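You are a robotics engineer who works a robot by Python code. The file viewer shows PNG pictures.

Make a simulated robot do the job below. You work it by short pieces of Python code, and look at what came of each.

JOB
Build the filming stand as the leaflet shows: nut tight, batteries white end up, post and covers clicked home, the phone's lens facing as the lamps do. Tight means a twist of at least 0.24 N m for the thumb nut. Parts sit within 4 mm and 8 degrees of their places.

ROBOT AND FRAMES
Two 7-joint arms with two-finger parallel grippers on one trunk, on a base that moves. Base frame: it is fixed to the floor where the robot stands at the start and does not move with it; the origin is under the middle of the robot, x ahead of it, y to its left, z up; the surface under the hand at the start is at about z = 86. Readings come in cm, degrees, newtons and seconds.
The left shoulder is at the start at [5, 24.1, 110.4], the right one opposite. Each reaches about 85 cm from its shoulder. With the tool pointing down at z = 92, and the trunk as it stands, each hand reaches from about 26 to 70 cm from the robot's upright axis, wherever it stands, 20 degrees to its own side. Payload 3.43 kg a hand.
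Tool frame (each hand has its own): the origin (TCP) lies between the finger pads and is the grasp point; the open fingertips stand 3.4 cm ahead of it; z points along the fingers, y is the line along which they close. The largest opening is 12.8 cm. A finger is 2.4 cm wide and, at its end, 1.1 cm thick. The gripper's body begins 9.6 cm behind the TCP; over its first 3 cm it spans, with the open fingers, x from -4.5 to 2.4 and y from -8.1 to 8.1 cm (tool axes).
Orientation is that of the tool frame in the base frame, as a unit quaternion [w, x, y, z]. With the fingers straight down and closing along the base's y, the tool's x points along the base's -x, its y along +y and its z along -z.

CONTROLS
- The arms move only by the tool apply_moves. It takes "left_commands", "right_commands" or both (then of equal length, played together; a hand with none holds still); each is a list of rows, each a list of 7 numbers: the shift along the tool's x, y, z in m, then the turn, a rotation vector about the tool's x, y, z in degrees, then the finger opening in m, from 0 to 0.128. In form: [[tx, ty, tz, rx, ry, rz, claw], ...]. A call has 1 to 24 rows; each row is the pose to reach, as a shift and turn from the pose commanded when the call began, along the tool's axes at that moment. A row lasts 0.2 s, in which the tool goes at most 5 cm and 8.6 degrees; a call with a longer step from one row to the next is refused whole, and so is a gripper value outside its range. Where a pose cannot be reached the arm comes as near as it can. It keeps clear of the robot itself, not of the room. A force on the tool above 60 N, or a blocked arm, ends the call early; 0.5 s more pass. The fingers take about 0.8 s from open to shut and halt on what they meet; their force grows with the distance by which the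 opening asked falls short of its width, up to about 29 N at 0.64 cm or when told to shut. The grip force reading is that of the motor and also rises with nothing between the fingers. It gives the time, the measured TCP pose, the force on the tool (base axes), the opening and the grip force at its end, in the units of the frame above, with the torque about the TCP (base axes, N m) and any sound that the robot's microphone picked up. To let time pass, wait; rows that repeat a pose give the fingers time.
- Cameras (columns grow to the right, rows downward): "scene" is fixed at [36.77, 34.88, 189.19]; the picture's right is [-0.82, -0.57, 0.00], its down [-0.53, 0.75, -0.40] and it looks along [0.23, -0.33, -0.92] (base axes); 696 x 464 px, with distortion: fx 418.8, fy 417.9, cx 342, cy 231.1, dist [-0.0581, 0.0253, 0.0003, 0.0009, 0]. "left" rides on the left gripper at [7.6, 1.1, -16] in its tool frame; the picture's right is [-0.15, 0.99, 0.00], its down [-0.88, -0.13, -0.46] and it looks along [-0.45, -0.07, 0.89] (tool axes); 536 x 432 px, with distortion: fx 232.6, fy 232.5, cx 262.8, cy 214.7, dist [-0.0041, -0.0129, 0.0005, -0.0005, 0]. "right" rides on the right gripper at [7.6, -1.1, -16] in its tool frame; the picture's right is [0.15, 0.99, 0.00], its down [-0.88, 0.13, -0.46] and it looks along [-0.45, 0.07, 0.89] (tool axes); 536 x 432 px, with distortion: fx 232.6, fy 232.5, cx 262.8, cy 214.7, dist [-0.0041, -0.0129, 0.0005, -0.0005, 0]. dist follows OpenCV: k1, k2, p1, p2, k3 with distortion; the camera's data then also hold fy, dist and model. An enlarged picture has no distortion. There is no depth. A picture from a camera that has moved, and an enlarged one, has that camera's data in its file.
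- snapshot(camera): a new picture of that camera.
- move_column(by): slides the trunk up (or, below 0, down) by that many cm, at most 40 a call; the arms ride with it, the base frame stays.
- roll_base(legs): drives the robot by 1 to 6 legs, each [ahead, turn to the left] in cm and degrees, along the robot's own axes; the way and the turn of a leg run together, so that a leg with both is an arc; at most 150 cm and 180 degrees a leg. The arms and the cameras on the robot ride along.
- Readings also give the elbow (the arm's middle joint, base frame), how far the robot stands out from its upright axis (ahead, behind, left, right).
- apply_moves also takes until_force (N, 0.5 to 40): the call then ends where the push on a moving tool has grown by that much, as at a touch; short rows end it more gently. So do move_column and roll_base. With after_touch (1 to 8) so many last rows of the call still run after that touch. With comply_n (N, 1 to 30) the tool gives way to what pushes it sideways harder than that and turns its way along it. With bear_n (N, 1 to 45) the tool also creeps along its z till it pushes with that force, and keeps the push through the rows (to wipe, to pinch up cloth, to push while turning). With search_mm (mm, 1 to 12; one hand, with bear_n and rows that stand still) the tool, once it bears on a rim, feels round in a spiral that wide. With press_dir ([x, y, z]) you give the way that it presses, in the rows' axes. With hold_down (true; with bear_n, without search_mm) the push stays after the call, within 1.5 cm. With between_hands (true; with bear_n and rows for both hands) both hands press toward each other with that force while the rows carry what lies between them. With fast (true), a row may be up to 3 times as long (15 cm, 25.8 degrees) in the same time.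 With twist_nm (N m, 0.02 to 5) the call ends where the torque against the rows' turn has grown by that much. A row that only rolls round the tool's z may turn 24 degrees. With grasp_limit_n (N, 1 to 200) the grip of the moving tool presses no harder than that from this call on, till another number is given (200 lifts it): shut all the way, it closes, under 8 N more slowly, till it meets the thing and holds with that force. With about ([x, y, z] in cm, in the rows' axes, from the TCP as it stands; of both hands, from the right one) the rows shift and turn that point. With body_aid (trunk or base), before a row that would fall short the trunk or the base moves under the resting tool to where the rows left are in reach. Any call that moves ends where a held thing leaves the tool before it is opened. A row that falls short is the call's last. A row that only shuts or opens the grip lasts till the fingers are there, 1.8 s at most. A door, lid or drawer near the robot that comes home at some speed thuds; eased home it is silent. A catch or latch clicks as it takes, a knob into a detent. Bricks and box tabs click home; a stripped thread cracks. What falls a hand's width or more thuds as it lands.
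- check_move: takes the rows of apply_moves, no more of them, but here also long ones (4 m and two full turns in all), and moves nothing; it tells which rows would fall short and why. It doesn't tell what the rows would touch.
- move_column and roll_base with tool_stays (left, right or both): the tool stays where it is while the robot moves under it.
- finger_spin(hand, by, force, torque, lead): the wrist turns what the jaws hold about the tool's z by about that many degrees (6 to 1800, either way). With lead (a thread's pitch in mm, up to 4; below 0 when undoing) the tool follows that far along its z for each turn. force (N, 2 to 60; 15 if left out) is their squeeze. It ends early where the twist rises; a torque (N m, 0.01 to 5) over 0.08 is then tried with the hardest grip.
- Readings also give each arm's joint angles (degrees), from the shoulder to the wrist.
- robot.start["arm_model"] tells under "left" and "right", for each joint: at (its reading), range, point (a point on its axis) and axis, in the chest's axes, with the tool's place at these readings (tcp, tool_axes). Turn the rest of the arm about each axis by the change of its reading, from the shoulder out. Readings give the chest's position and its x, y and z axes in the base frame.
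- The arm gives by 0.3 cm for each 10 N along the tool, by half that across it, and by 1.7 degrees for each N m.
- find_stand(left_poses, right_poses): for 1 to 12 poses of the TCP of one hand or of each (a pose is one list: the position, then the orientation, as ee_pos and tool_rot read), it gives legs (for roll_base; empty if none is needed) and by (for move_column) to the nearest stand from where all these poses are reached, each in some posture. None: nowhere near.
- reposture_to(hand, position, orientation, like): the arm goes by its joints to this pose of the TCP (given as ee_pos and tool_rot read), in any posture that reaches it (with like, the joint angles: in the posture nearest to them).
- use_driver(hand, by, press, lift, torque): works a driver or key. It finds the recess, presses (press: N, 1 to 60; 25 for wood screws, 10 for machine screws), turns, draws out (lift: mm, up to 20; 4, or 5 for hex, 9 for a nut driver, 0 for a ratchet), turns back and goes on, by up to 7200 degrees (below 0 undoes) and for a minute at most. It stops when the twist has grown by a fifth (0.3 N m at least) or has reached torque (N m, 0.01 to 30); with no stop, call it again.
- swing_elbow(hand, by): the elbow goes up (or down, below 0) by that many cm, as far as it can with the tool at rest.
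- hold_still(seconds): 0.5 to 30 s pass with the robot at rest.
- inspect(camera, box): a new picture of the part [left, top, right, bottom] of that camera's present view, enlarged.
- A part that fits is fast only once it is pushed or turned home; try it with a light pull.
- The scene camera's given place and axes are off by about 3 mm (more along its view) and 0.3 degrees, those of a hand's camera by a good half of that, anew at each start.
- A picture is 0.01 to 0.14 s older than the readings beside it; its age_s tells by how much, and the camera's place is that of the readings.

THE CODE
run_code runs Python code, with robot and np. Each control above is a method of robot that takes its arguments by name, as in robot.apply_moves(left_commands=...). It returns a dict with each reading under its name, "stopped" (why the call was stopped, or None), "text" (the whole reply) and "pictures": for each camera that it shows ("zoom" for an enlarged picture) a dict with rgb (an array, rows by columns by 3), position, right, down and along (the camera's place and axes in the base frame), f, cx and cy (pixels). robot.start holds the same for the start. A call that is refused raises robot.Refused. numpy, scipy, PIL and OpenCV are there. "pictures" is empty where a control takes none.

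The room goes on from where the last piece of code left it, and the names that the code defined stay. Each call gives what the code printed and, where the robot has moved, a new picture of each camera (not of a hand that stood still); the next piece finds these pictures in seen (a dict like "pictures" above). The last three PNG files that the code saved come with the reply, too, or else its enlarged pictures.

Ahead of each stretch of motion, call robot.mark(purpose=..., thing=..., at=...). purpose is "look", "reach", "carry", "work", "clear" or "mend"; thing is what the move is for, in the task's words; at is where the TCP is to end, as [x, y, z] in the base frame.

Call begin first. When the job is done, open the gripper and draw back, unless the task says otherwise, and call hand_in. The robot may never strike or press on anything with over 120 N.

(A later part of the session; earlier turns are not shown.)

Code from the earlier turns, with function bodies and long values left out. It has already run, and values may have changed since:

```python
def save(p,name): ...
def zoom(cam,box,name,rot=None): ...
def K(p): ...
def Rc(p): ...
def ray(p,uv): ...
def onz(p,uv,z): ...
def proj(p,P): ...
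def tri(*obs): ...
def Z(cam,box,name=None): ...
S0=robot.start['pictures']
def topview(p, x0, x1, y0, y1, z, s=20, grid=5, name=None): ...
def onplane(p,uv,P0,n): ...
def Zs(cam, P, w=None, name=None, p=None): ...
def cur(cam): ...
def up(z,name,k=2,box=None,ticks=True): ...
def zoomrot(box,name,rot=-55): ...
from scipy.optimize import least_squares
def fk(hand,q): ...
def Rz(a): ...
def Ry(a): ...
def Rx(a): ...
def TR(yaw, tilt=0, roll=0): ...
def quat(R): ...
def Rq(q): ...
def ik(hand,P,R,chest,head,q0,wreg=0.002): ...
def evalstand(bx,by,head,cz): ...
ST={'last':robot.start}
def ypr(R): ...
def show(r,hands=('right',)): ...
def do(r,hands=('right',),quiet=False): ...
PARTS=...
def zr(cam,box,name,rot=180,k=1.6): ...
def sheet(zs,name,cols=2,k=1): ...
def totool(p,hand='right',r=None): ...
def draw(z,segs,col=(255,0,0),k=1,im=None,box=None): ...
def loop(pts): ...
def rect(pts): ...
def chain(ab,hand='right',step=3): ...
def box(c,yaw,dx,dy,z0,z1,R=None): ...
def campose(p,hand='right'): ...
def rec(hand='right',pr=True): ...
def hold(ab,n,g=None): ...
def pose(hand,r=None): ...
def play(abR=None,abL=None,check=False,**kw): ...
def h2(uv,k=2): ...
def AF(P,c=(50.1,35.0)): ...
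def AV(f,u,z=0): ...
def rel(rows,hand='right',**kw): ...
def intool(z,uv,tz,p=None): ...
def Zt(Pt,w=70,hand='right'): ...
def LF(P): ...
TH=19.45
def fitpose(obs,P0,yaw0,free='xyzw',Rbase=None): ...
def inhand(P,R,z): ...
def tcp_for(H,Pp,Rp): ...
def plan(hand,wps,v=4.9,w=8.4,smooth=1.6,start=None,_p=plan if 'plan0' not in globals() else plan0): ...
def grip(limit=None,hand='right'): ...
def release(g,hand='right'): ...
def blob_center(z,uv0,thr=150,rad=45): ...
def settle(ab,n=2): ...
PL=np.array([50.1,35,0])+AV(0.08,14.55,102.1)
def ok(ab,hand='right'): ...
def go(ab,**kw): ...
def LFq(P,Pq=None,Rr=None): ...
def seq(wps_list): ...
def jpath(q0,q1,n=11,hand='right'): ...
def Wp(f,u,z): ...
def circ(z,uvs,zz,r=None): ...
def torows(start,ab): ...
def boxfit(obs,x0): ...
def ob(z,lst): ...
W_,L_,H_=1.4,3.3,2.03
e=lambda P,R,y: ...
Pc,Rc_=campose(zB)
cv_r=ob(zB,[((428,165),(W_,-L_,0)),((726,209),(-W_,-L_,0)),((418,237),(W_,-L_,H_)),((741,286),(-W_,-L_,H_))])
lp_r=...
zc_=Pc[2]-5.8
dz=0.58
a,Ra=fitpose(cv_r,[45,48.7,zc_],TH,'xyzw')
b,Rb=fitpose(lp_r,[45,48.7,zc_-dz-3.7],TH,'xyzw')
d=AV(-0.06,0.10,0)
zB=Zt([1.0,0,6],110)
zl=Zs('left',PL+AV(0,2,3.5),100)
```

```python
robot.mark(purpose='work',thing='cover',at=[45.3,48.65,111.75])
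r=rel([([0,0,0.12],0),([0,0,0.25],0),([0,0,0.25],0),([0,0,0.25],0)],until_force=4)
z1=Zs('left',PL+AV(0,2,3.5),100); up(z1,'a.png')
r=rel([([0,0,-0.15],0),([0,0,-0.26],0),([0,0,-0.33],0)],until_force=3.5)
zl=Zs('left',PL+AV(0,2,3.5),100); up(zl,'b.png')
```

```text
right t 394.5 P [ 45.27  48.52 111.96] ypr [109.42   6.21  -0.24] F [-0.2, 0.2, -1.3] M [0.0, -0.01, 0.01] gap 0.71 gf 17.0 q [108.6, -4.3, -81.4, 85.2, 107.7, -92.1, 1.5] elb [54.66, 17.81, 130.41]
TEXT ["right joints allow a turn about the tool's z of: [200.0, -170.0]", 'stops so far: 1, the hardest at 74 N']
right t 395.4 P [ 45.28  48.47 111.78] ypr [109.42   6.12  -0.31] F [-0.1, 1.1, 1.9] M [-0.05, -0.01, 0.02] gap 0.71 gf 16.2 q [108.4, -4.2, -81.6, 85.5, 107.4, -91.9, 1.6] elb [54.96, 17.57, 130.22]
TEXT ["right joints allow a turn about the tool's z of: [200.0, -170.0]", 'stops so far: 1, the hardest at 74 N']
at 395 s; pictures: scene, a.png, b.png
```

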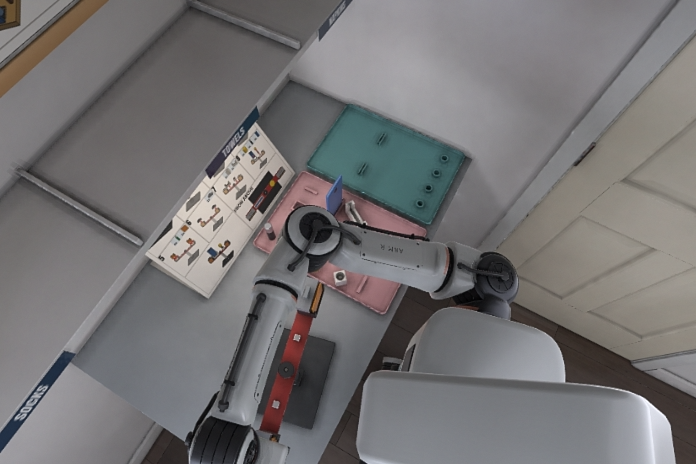

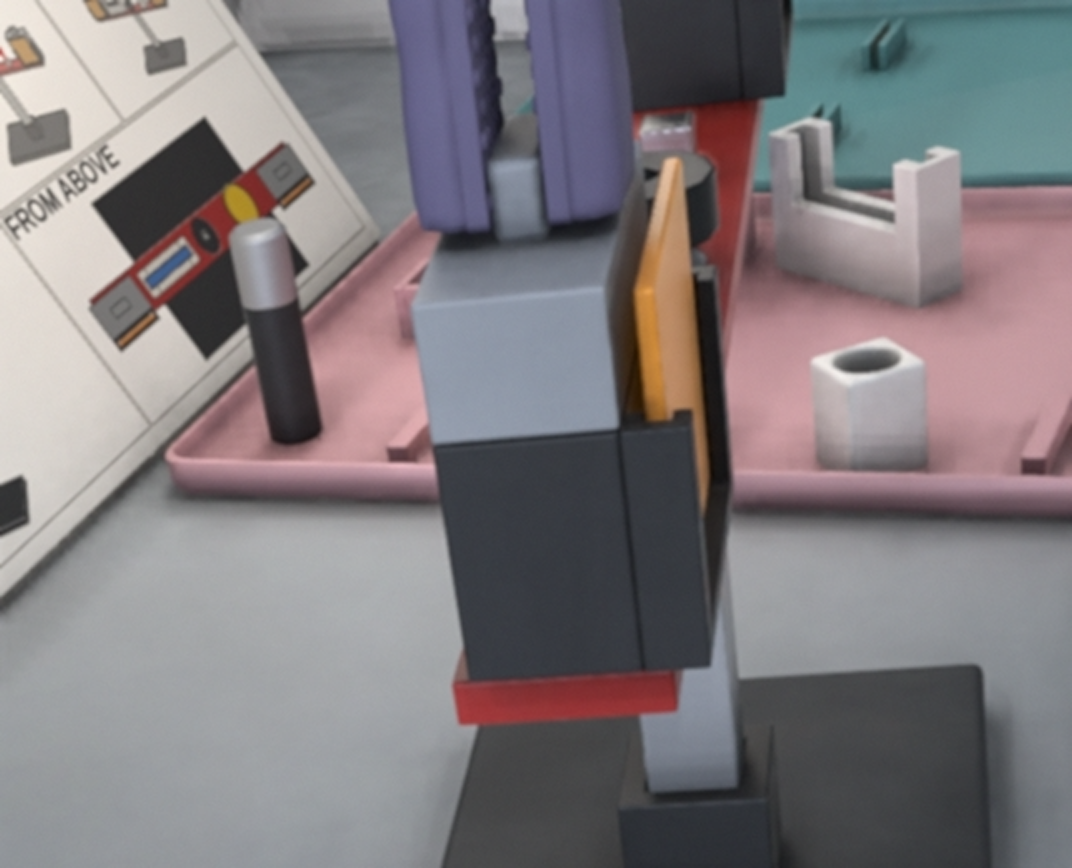

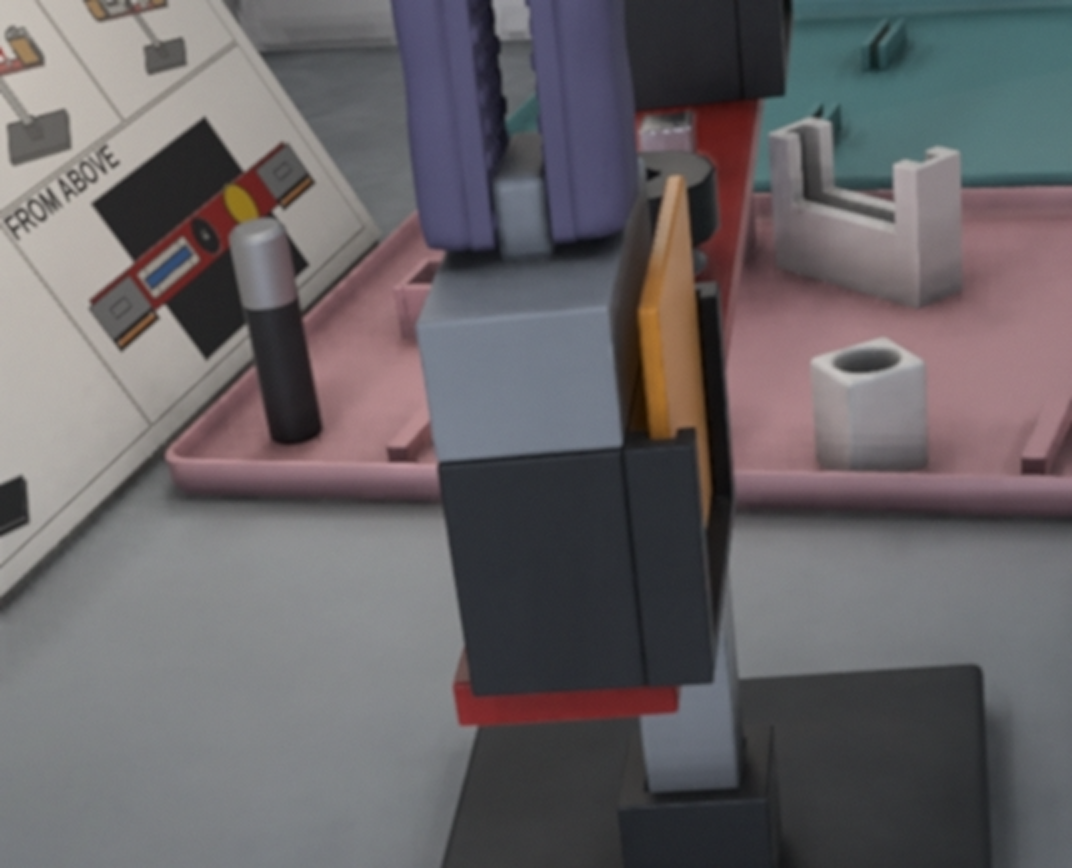

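```python
zcl=Zs('left',[61,-6.3,88.5],45); up(zcl,'a.png')
zml=Zs('left',[55,9.5,88.2],36); up(zml,'b.png')
zcs=Zs('scene',[60,0,88],130); up(zcs,'c.png',k=1.5)
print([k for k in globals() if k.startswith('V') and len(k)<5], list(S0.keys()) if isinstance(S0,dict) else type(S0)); print(PARTS)
```

```text
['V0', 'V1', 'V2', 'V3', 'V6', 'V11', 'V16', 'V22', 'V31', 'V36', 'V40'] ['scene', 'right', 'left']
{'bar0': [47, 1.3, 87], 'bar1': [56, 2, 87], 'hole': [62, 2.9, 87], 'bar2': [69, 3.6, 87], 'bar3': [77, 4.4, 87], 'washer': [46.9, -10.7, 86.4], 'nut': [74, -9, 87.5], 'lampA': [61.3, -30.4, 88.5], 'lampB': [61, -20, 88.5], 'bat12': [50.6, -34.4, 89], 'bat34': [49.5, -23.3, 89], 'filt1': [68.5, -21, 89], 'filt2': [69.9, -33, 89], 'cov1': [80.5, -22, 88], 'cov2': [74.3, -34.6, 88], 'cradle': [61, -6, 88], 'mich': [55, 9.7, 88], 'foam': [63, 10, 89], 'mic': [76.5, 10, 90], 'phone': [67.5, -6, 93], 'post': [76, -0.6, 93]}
at 395 s; pictures: a.png, b.png, c.png
```

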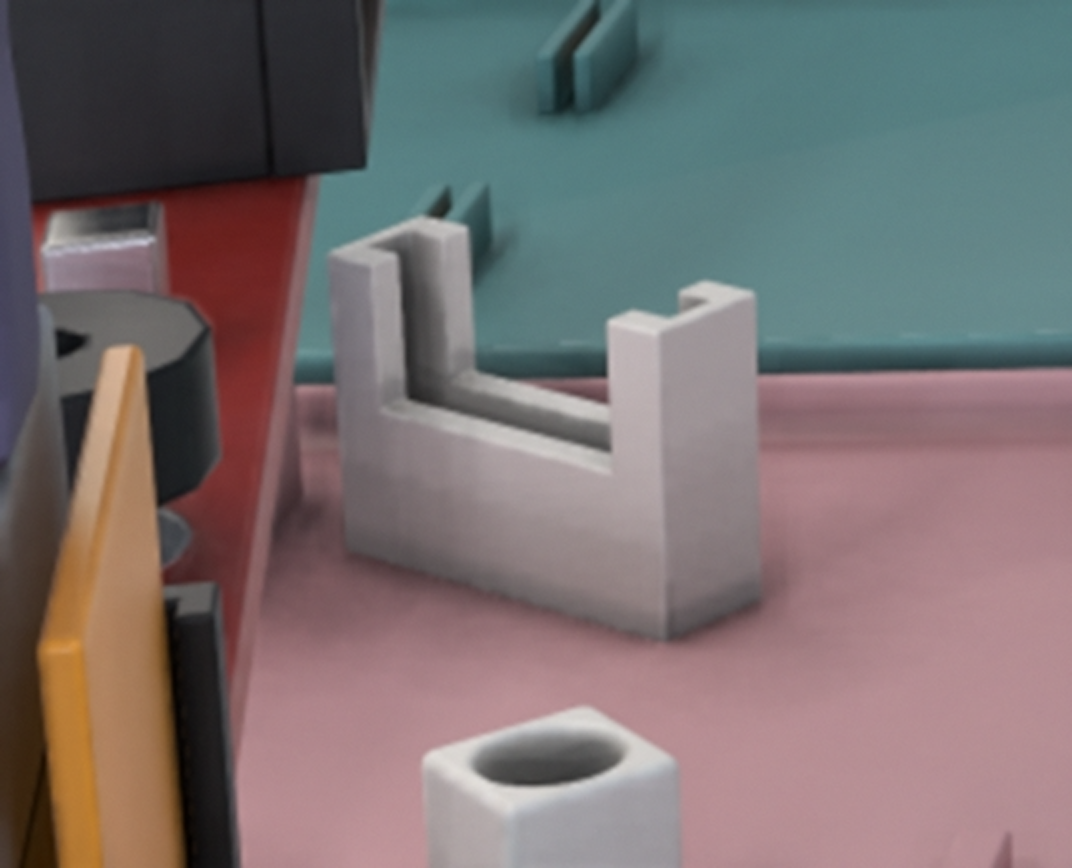

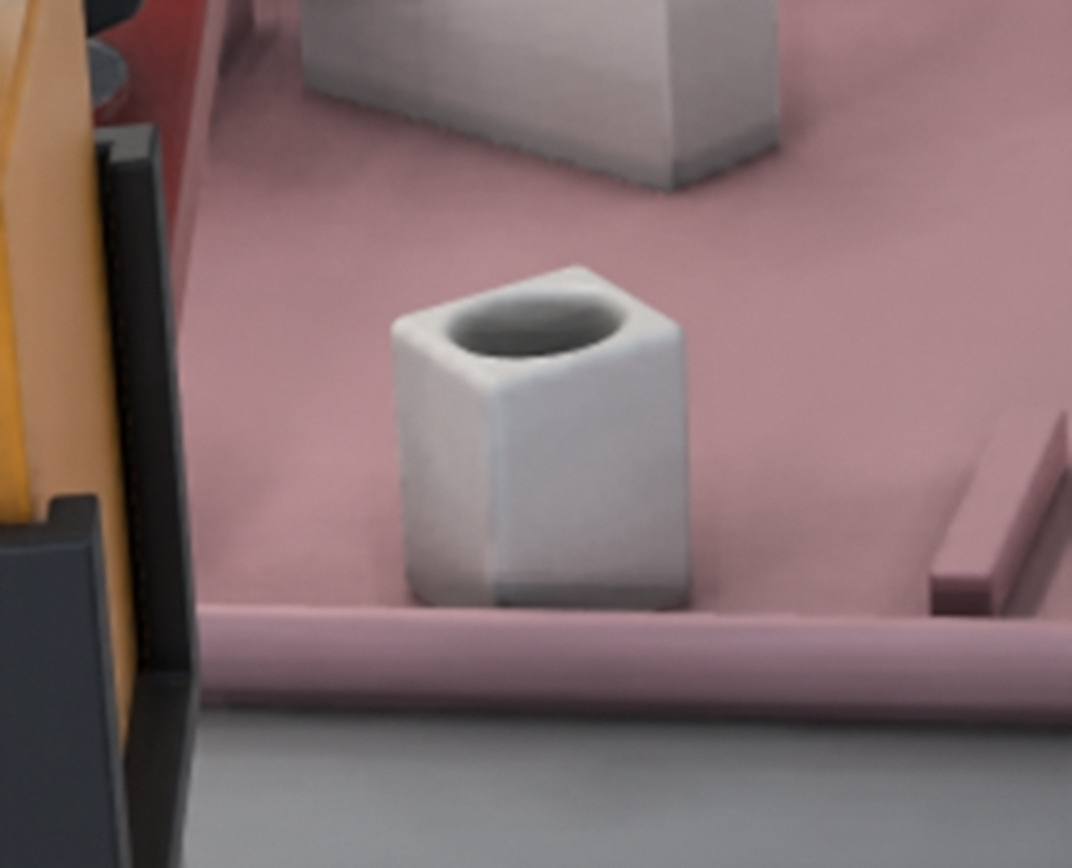

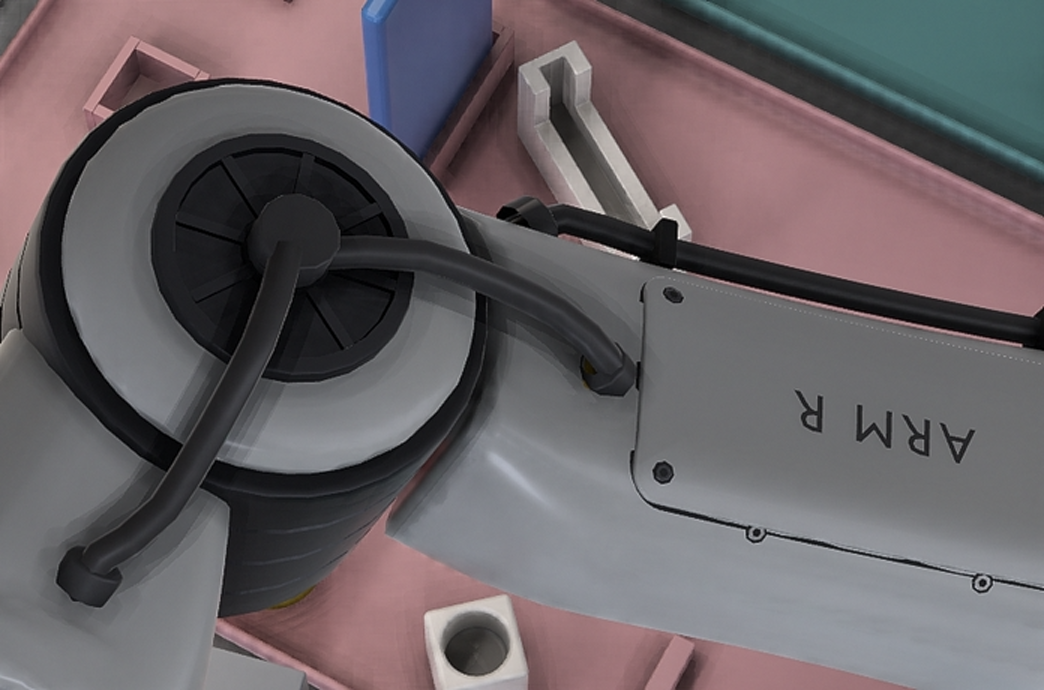

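```python
def boxfit2(obs,x0,z0=86.35):
    def f(x):
        R=Rz(x[2]); return np.concatenate([proj(p,np.array([x[0],x[1],z0])+R@np.array([sx*x[3]/2,sy*x[4]/2,sz*x[5]]))[0]-uv for p,uv,(sx,sy,sz) in obs])
    o=least_squares(f,x0); print(o.x.round(2),np.sqrt((o.fun**2).mean()).round(2)); return o.x
# model X = short axis, Y = long axis ; yaw ~ 60 => long axis at 150 deg
cr=ob(zcl,[((330,252),(1,-1,1)),((425,216),(-1,-1,1)),((661,329),(1,1,1)),((756,293),(-1,1,1)),((346,550),(1,-1,0)),((667,641),(1,1,0)),((761,598),(-1,1,0))])
h15=lambda u:h2(u,1.5)
crs=[(zcs,h15((519,68)),(1,-1,1)),(zcs,h15((575,40)),(-1,-1,1))]
boxfit2(cr,[61,-6,60,2.2,8.2,4.5]); xc=boxfit2(cr+crs,[61,-6,60,2.2,8.2,4.5])
ims=[]
for n in ['V16','V22','V31','V36','V40']:
    V=globals()[n]; print(n,list(V.keys()))
    for k in ('cradle','mich'):
        if k in V: ims.append(V[k])
sheet(ims[:8],'a.png',cols=3)
```

```text
[60.74 -5.84 63.46  2.13  7.8   4.95] 0.65
[60.84 -6.06 62.38  2.11  8.03  4.89] 1.68
V16 ['cov1', 'filt1', 'mic', 'lampB', 'cradle', 'phone']
V22 ['lampA', 'cradle', 'b1', 'b2']
V31 ['b1', 'b2', 'wall', 'f2']
V36 ['b1', 'b2']
V40 ['cov1', 'cov2', 'b1', 'b2']
at 395 s; pictures: a.png
```

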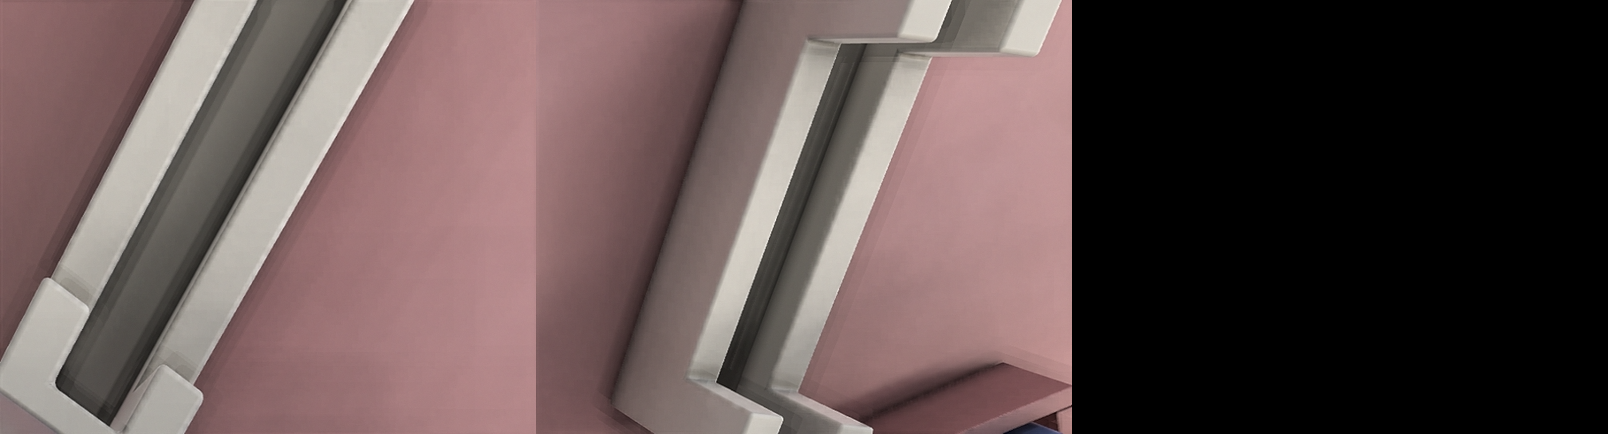

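```python
p=rec()
zp=Zs('right',Wp(0,4.0,103.5),150,p=p); up(zp,'a.png')
zp2=Zs('right',Wp(0,6.6,103.5),60,p=p); up(zp2,'b.png')
save(p,'c.png')
```

```text
camTCP [ 45.29  48.68 111.75] [109.44   6.3   -0.25]
at 395 s; pictures: a.png, b.png, c.png
```

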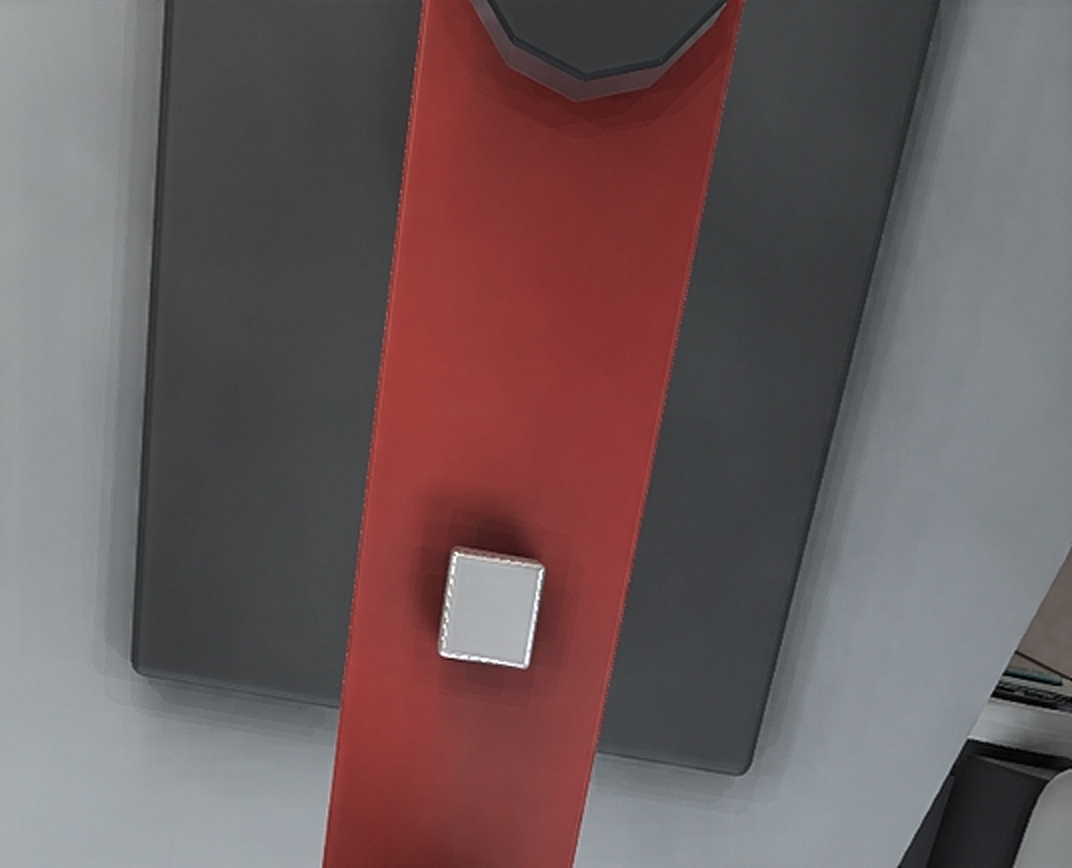

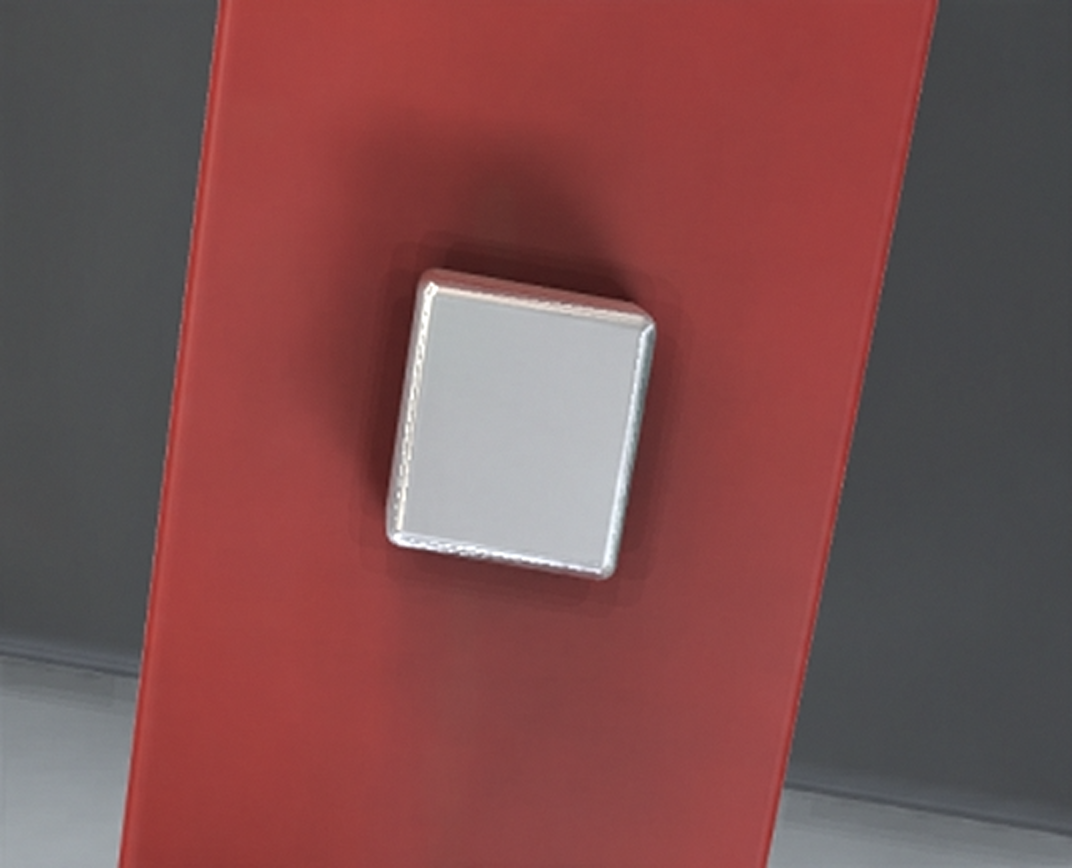

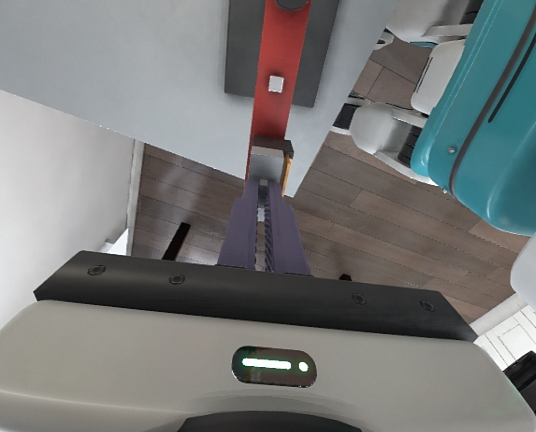

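```python
pg=rect([onz(zp2,h2(u),103.35) for u in [(423,275),(660,315),(614,582),(384,543)]]); print(pg,AF(pg[0]))
print('nut verts',[AF(onz(zp,h2(u),104.3)) for u in [(513,40),(585,77),(666,64)]])
print('bar edges',[AF(onz(zp,h2(u),102.2)) for u in [(421,0),(323,866),(744,0),(576,866)]])
P0,_=pose('right')
RCR=TR(152.5); CR=np.array([60.8,-6.0,91.2])
w1=[dict(P=P0+[0,0,2.6],v=2.0,g=1.5),dict(P=Wp(-1,6,114.6),R=TR(113,5),g=2.5),dict(P=Wp(-4,-22,114),R=TR(130,2),g=4.0),dict(P=[56.5,0,104.5],R=TR(146)),dict(P=CR+[-1.2,0.6,7],R=RCR),dict(P=CR+[0,0,4.6],v=2.5),dict(P=CR+[0,0,3.6],v=1.0)]
ab=settle(plan('right',w1),2); print(len(ab),ok(ab)); chain(ab,step=3)
PhC=Wp(0,6.6,108.9)
w2=[dict(P=CR,t=1),dict(P=CR+[0,0,3],v=2),dict(P=[57,-2,103],R=TR(145)),dict(P=Wp(-6,-24,113),R=TR(132)),dict(P=Wp(-1,-4,114),R=TR(115)),dict(P=PhC+[0,0,3],R=TR(TH+90)),dict(P=PhC-[0,0,1.8])]
print(ok(seq([w1,w2])))
```

```text
(array([ 47.95,  41.23, 103.35]), array([1.2 , 1.2 , 1.2 , 1.19]), array([19.6, 19.3, 19.3, 19.2]), 19.34) [  0.05   6.59 103.35]
nut verts [array([  0.77,   1.38, 104.3 ]), array([ -0.03,   1.56, 104.3 ]), array([ -0.85,   1.34, 104.3 ])]
bar edges [array([  1.85,   0.84, 102.2 ]), array([  1.84,  10.19, 102.2 ]), array([ -1.76,   0.33, 102.2 ]), array([ -1.77,   9.65, 102.2 ])]
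20 True
[ 45.3  48.7 112.4] 0.0 [109.  -5. -81.  84. 108. -92.   1.] elb [ 55.  18. 131.] wr [ 46.  46. 136.]
[ 47.2  40.  114.5] 0.0 [109.  10. -78.  99. 112. -97.  -1.] elb [ 57.  10. 131.] wr [ 48.  38. 138.]
[ 50.6  26.  114.3] 0.0 [ 106.   35.  -73.  118.  116. -103.  -15.] elb [ 58.  -3. 128.] wr [ 51.  25. 138.]
[ 53.8  12.3 113.1] 0.0 [ 103.   62.  -69.  126.  117. -110.  -42.] elb [ 52. -16. 125.] wr [ 54.  12. 137.]
[ 56.4   0.9 105. ] 0.0 [  94.   89.  -76.  131.  102. -104.  -82.] elb [ 41. -24. 121.] wr [ 57.   1. 129.]
[60.5 -5.8 96.3] 0.0 [  86.   96.  -87.  121.   90.  -89. -108.] elb [ 38. -25. 121.] wr [ 60.  -6. 120.]
[60.8 -6.  94.8] 0.0 [  84.   96.  -89.  121.   88.  -86. -109.] elb [ 38. -25. 121.] wr [ 61.  -6. 118.]
[60.8 -6.  94.8] 0.0 [  84.   96.  -89.  121.   88.  -86. -109.] elb [ 38. -25. 121.] wr [ 61.  -6. 118.]
True
at 395 s; pictures: scene
```

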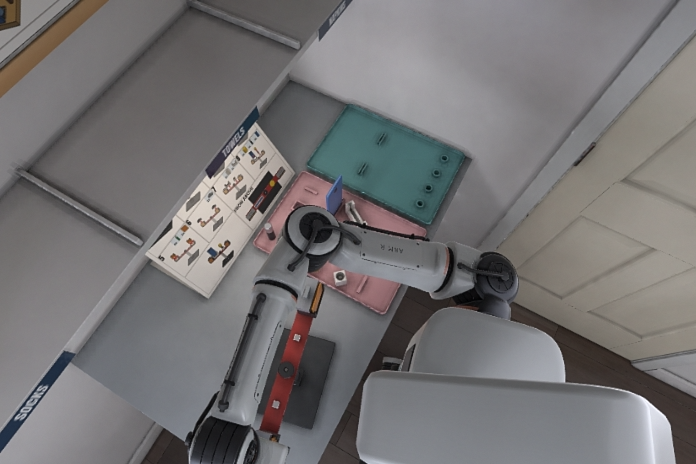

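```python
robot.mark(purpose='clear',thing='cover',at=[45.3,48.6,114.3])
r=release(1.45)
P0,_=pose('right')
w1=[dict(P=P0+[0,0,2.6],v=2.0,g=1.5),dict(P=Wp(-1,6,114.6),R=TR(113,5),g=2.5),dict(P=Wp(-4,-22,114),R=TR(130,2),g=4.0),dict(P=[56.5,0,104.5],R=TR(146)),dict(P=CR+[-1.0,0.5,6.5],R=RCR),dict(P=CR+[0,0,3.4],v=2.5),dict(P=CR+[0,0,2.2],v=1.0)]
ab=settle(plan('right',w1),2)
robot.mark(purpose='reach',thing='phone cradle',at=CR.tolist())
r=go(ab)
p=rec()
za=Zt([0,0,4],150); up(za,'a.png')
zl=Zs('left',PL+AV(0,2,3.5),100); up(zl,'b.png')
```

```text
right t 396.2 P [ 45.24  48.47 111.75] ypr [109.42   6.05  -0.21] F [-0.3, -1.3, 2.5] M [-0.05, 0.03, 0.0] gap 1.42 gf 0.6 q [108.3, -4.3, -81.6, 85.5, 107.5, -91.9, 1.6] elb [54.96, 17.57, 130.22]
TEXT ["right joints allow a turn about the tool's z of: [200.0, -170.0]", 'stops so far: 1, the hardest at 74 N']
right t 400.5 P [60.99 -5.8  93.49] ypr [152.46   0.22   0.05] F [1.1, -0.1, -0.6] M [0.0, 0.02, -0.01] gap 3.89 gf 0.1 q [76.6, 94.3, -83.4, 119.6, 87.8, -83.8, -108.4] elb [38.16, -25.08, 120.54]
TEXT ["right joints allow a turn about the tool's z of: [280.0, -60.0]", 'stops so far: 1, the hardest at 74 N']
camTCP [60.88 -5.61 93.48] [152.54   0.45   0.13]
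at 401 s; pictures: scene, right, a.png, b.png
```

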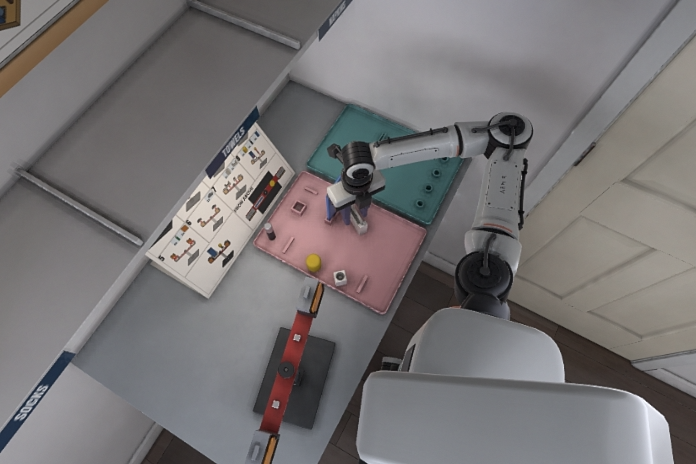

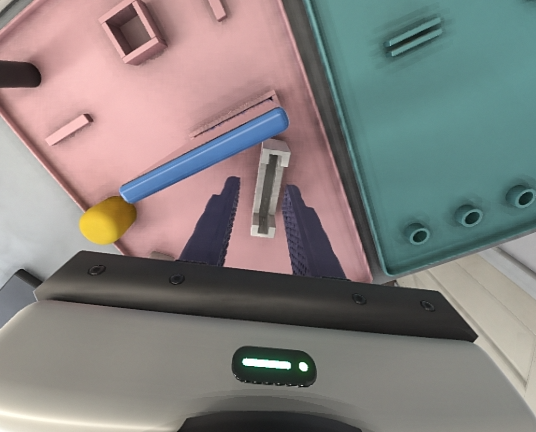

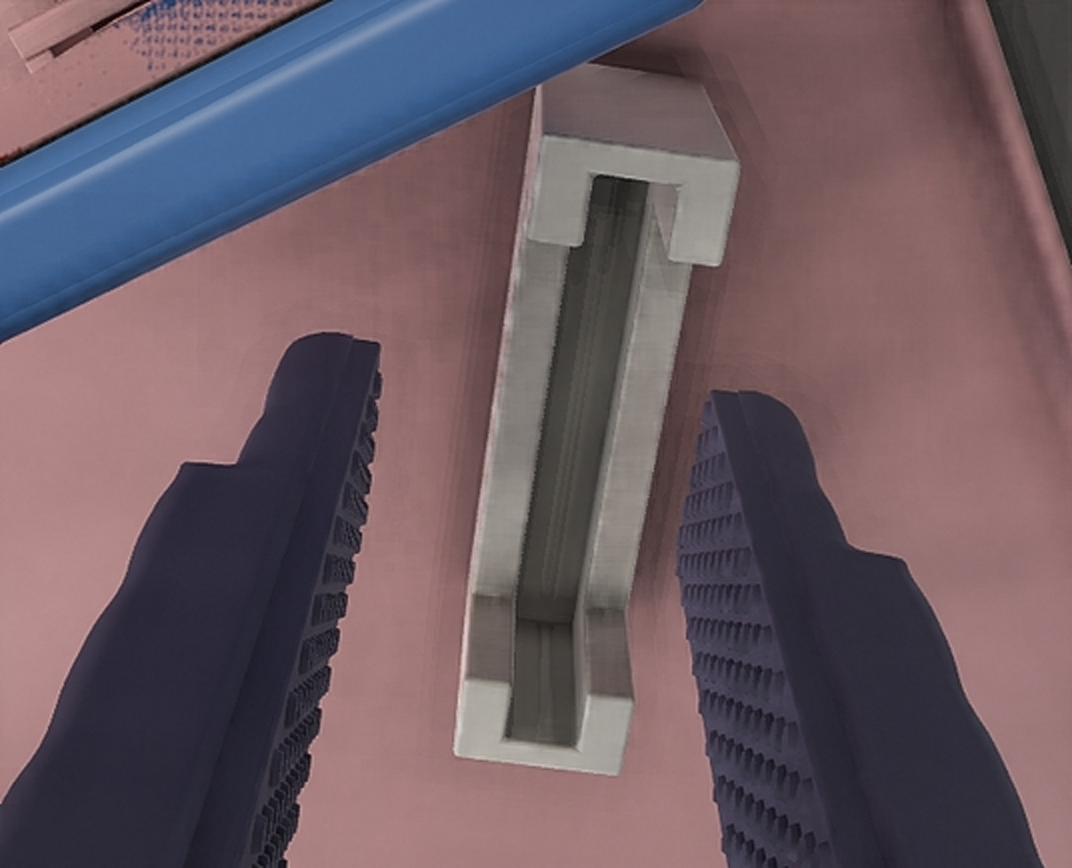

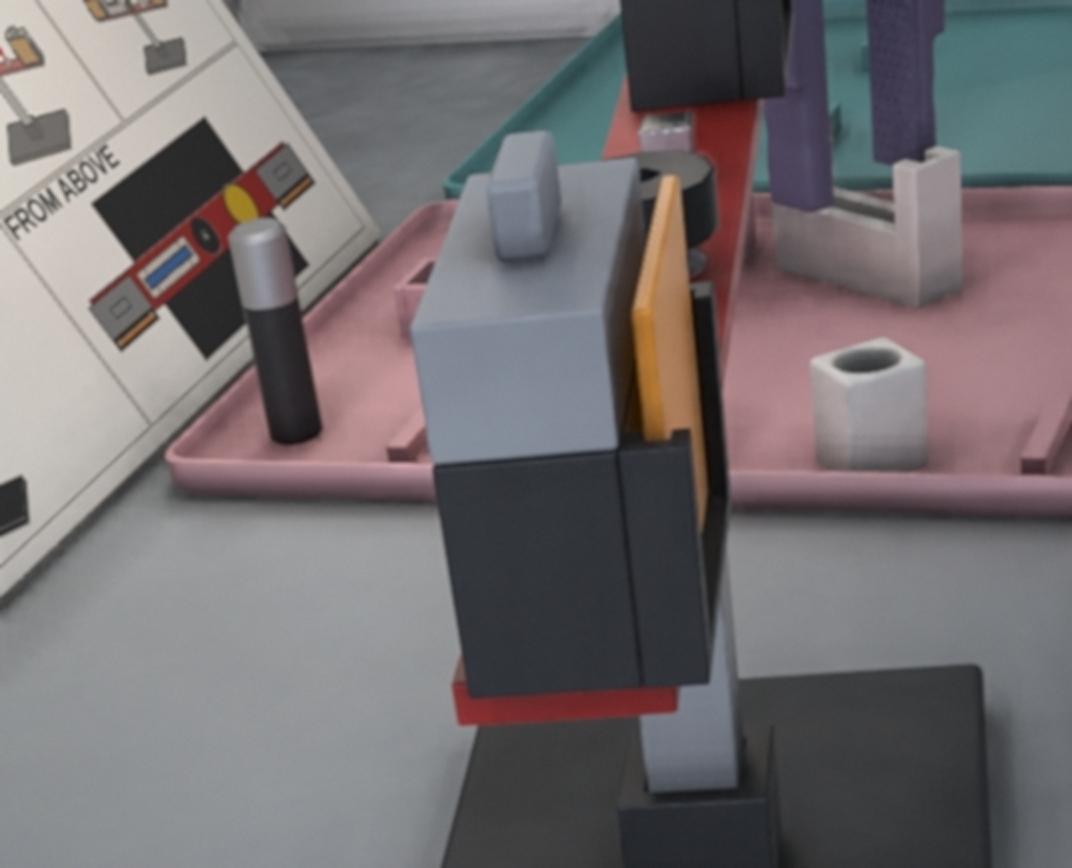

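```python
o=ob(za,[((541,133),(1,-1,1)),((740,159),(-1,-1,1)),((453,756),(1,1,1)),((619,776),(-1,1,1)),((700,80),(-1,-1,0))])
x=boxfit2(o,[60.8,-6,62,2.1,8.0,4.9]); x=boxfit2(o+cr,[60.8,-6,62,2.1,8.0,4.9])
for zz in (91.1,91.3): print(zz,rect([onz(za,h2(u),zz) for u in [(541,133),(740,159),(619,776),(453,756)]]),rect([onz(za,h2(u),zz) for u in [(592,174),(680,185),(578,746),(504,737)]]))
p=ST['pic_right']; zph=Zs('right',[67.2,-5.55,100.9],200,p=p); up(zph,'a.png')
zmic=Zs('right',[76.7,10,90],120,p=p); zfo=Zs('right',[62.8,10,89],90,p=p); up(zfo,'b.png')
```

```text
[60.72 -6.2  62.8   2.17  8.01  4.88] 0.36
[60.78 -6.17 62.51  2.17  7.95  4.88] 2.25
91.1 (array([60.66, -6.19, 91.1 ]), array([2.19, 8.09, 2.19, 8.05]), array([-26.4, -27.2, -27.2, -27.3]), -27.21) (array([60.67, -6.2 , 91.1 ]), array([0.98, 7.33, 0.97, 7.31]), array([-26.1, -27.3, -27.2, -27.2]), -27.24)
91.3 (array([60.75, -6.21, 91.3 ]), array([2.16, 8.  , 2.17, 7.96]), array([-26.4, -27.2, -27.2, -27.3]), -27.21) (array([60.75, -6.22, 91.3 ]), array([0.96, 7.25, 0.96, 7.23]), array([-26.1, -27.3, -27.2, -27.2]), -27.24)
at 401 s; pictures: a.png, b.png
```

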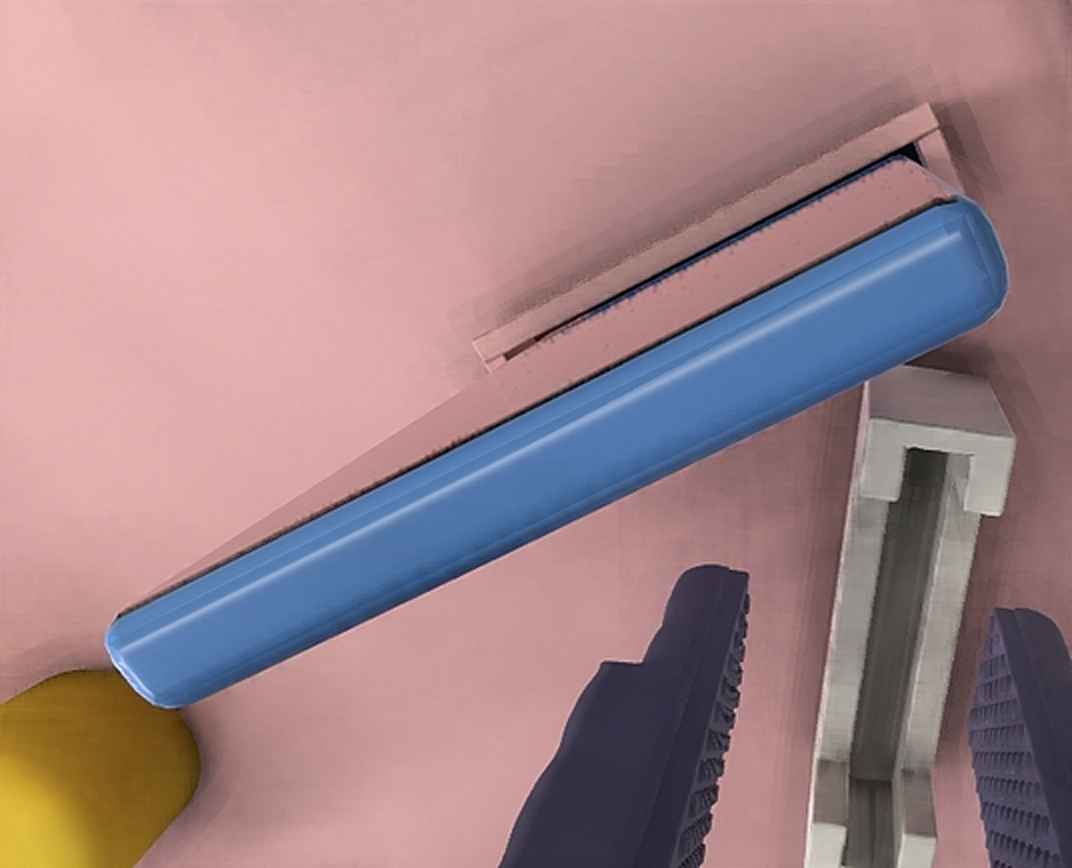

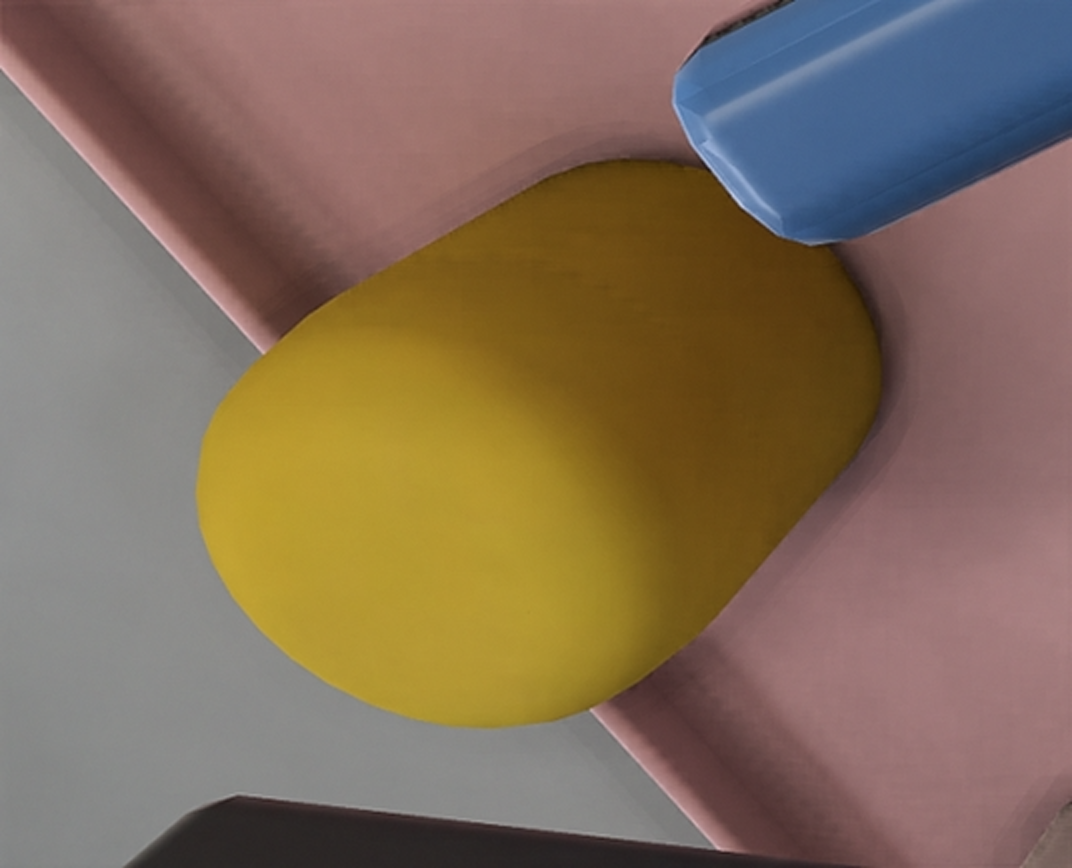

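```python
Pc,Rc_=campose(za)
tgt=np.array([60.73,-6.2,91.2])-Rc_@np.array([0.05,0.02,0]); print(tgt-Pc)
for zz in (100.4,100.7,101.0):
    pts=[onz(zph,h2(u),zz) for u in [(100,627),(160,718),(1018,298),(975,188)]]; print(zz,rect(pts)); print([ (Rc_.T@(q-tgt)).round(2) for q in pts])
print('holder',[onz(zph,h2(u),87.6).round(2) for u in [(472,343),(930,103)]])
```

```text
[-0.18423756 -0.55060548 -2.28285443]
100.4 (array([ 66.94,  -5.18, 100.4 ]), array([0.82, 7.44, 0.76, 7.35]), array([-0.7,  6.2,  6.2,  5.8]), 5.95)
[array([ 3.35, -7.  , -9.24]), array([ 2.62, -6.63, -9.24]), array([ 6.74, -0.43, -9.25]), array([ 7.37, -0.85, -9.26])]
100.7 (array([ 66.99,  -5.28, 100.7 ]), array([0.79, 7.2 , 0.73, 7.1 ]), array([-0.7,  6.2,  6.2,  5.8]), 5.95)
[array([ 3.49, -6.82, -9.54]), array([ 2.78, -6.46, -9.54]), array([ 6.77, -0.47, -9.55]), array([ 7.38, -0.88, -9.56])]
101.0 (array([ 67.03,  -5.39, 101.  ]), array([0.77, 6.95, 0.71, 6.86]), array([-0.7,  6.2,  6.2,  5.8]), 5.95)
[array([ 3.63, -6.64, -9.84]), array([ 2.94, -6.29, -9.84]), array([ 6.8 , -0.51, -9.85]), array([ 7.38, -0.9 , -9.86])]
holder [array([67.4, -0.9, 87.6]), array([68.28, -9.3 , 87.6 ])]
at 401 s; pictures: none, as the robot has not moved
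```

```python
d=np.array([-0.14,-0.42,-2.1])
r=rel([(d*[1,1,0.4],3.6),(d*[1,1,0.85],3.4),(d,3.4),(d,3.4)],until_force=3)
p=rec(); za=Zt([0,0,3],170); up(za,'a.png')
zl=Zs('left',[61,-6.3,88.5],45); up(zl,'b.png')
```

```text
right t 401.8 P [60.78 -6.35 91.36] ypr [152.46   0.31   0.19] F [0.7, -0.9, -0.3] M [-0.01, 0.01, -0.01] gap 3.38 gf 0.0 q [74.2, 94.6, -85.4, 118.9, 85.9, -79.9, -109.1] elb [38.3, -25.23, 120.53]
TEXT ["right joints allow a turn about the tool's z of: [280.0, -60.0]", 'stops so far: 1, the hardest at 74 N']
camTCP [60.72 -6.21 91.3 ] [152.53   0.45   0.22]
at 402 s; pictures: scene, right, a.png, b.png
```

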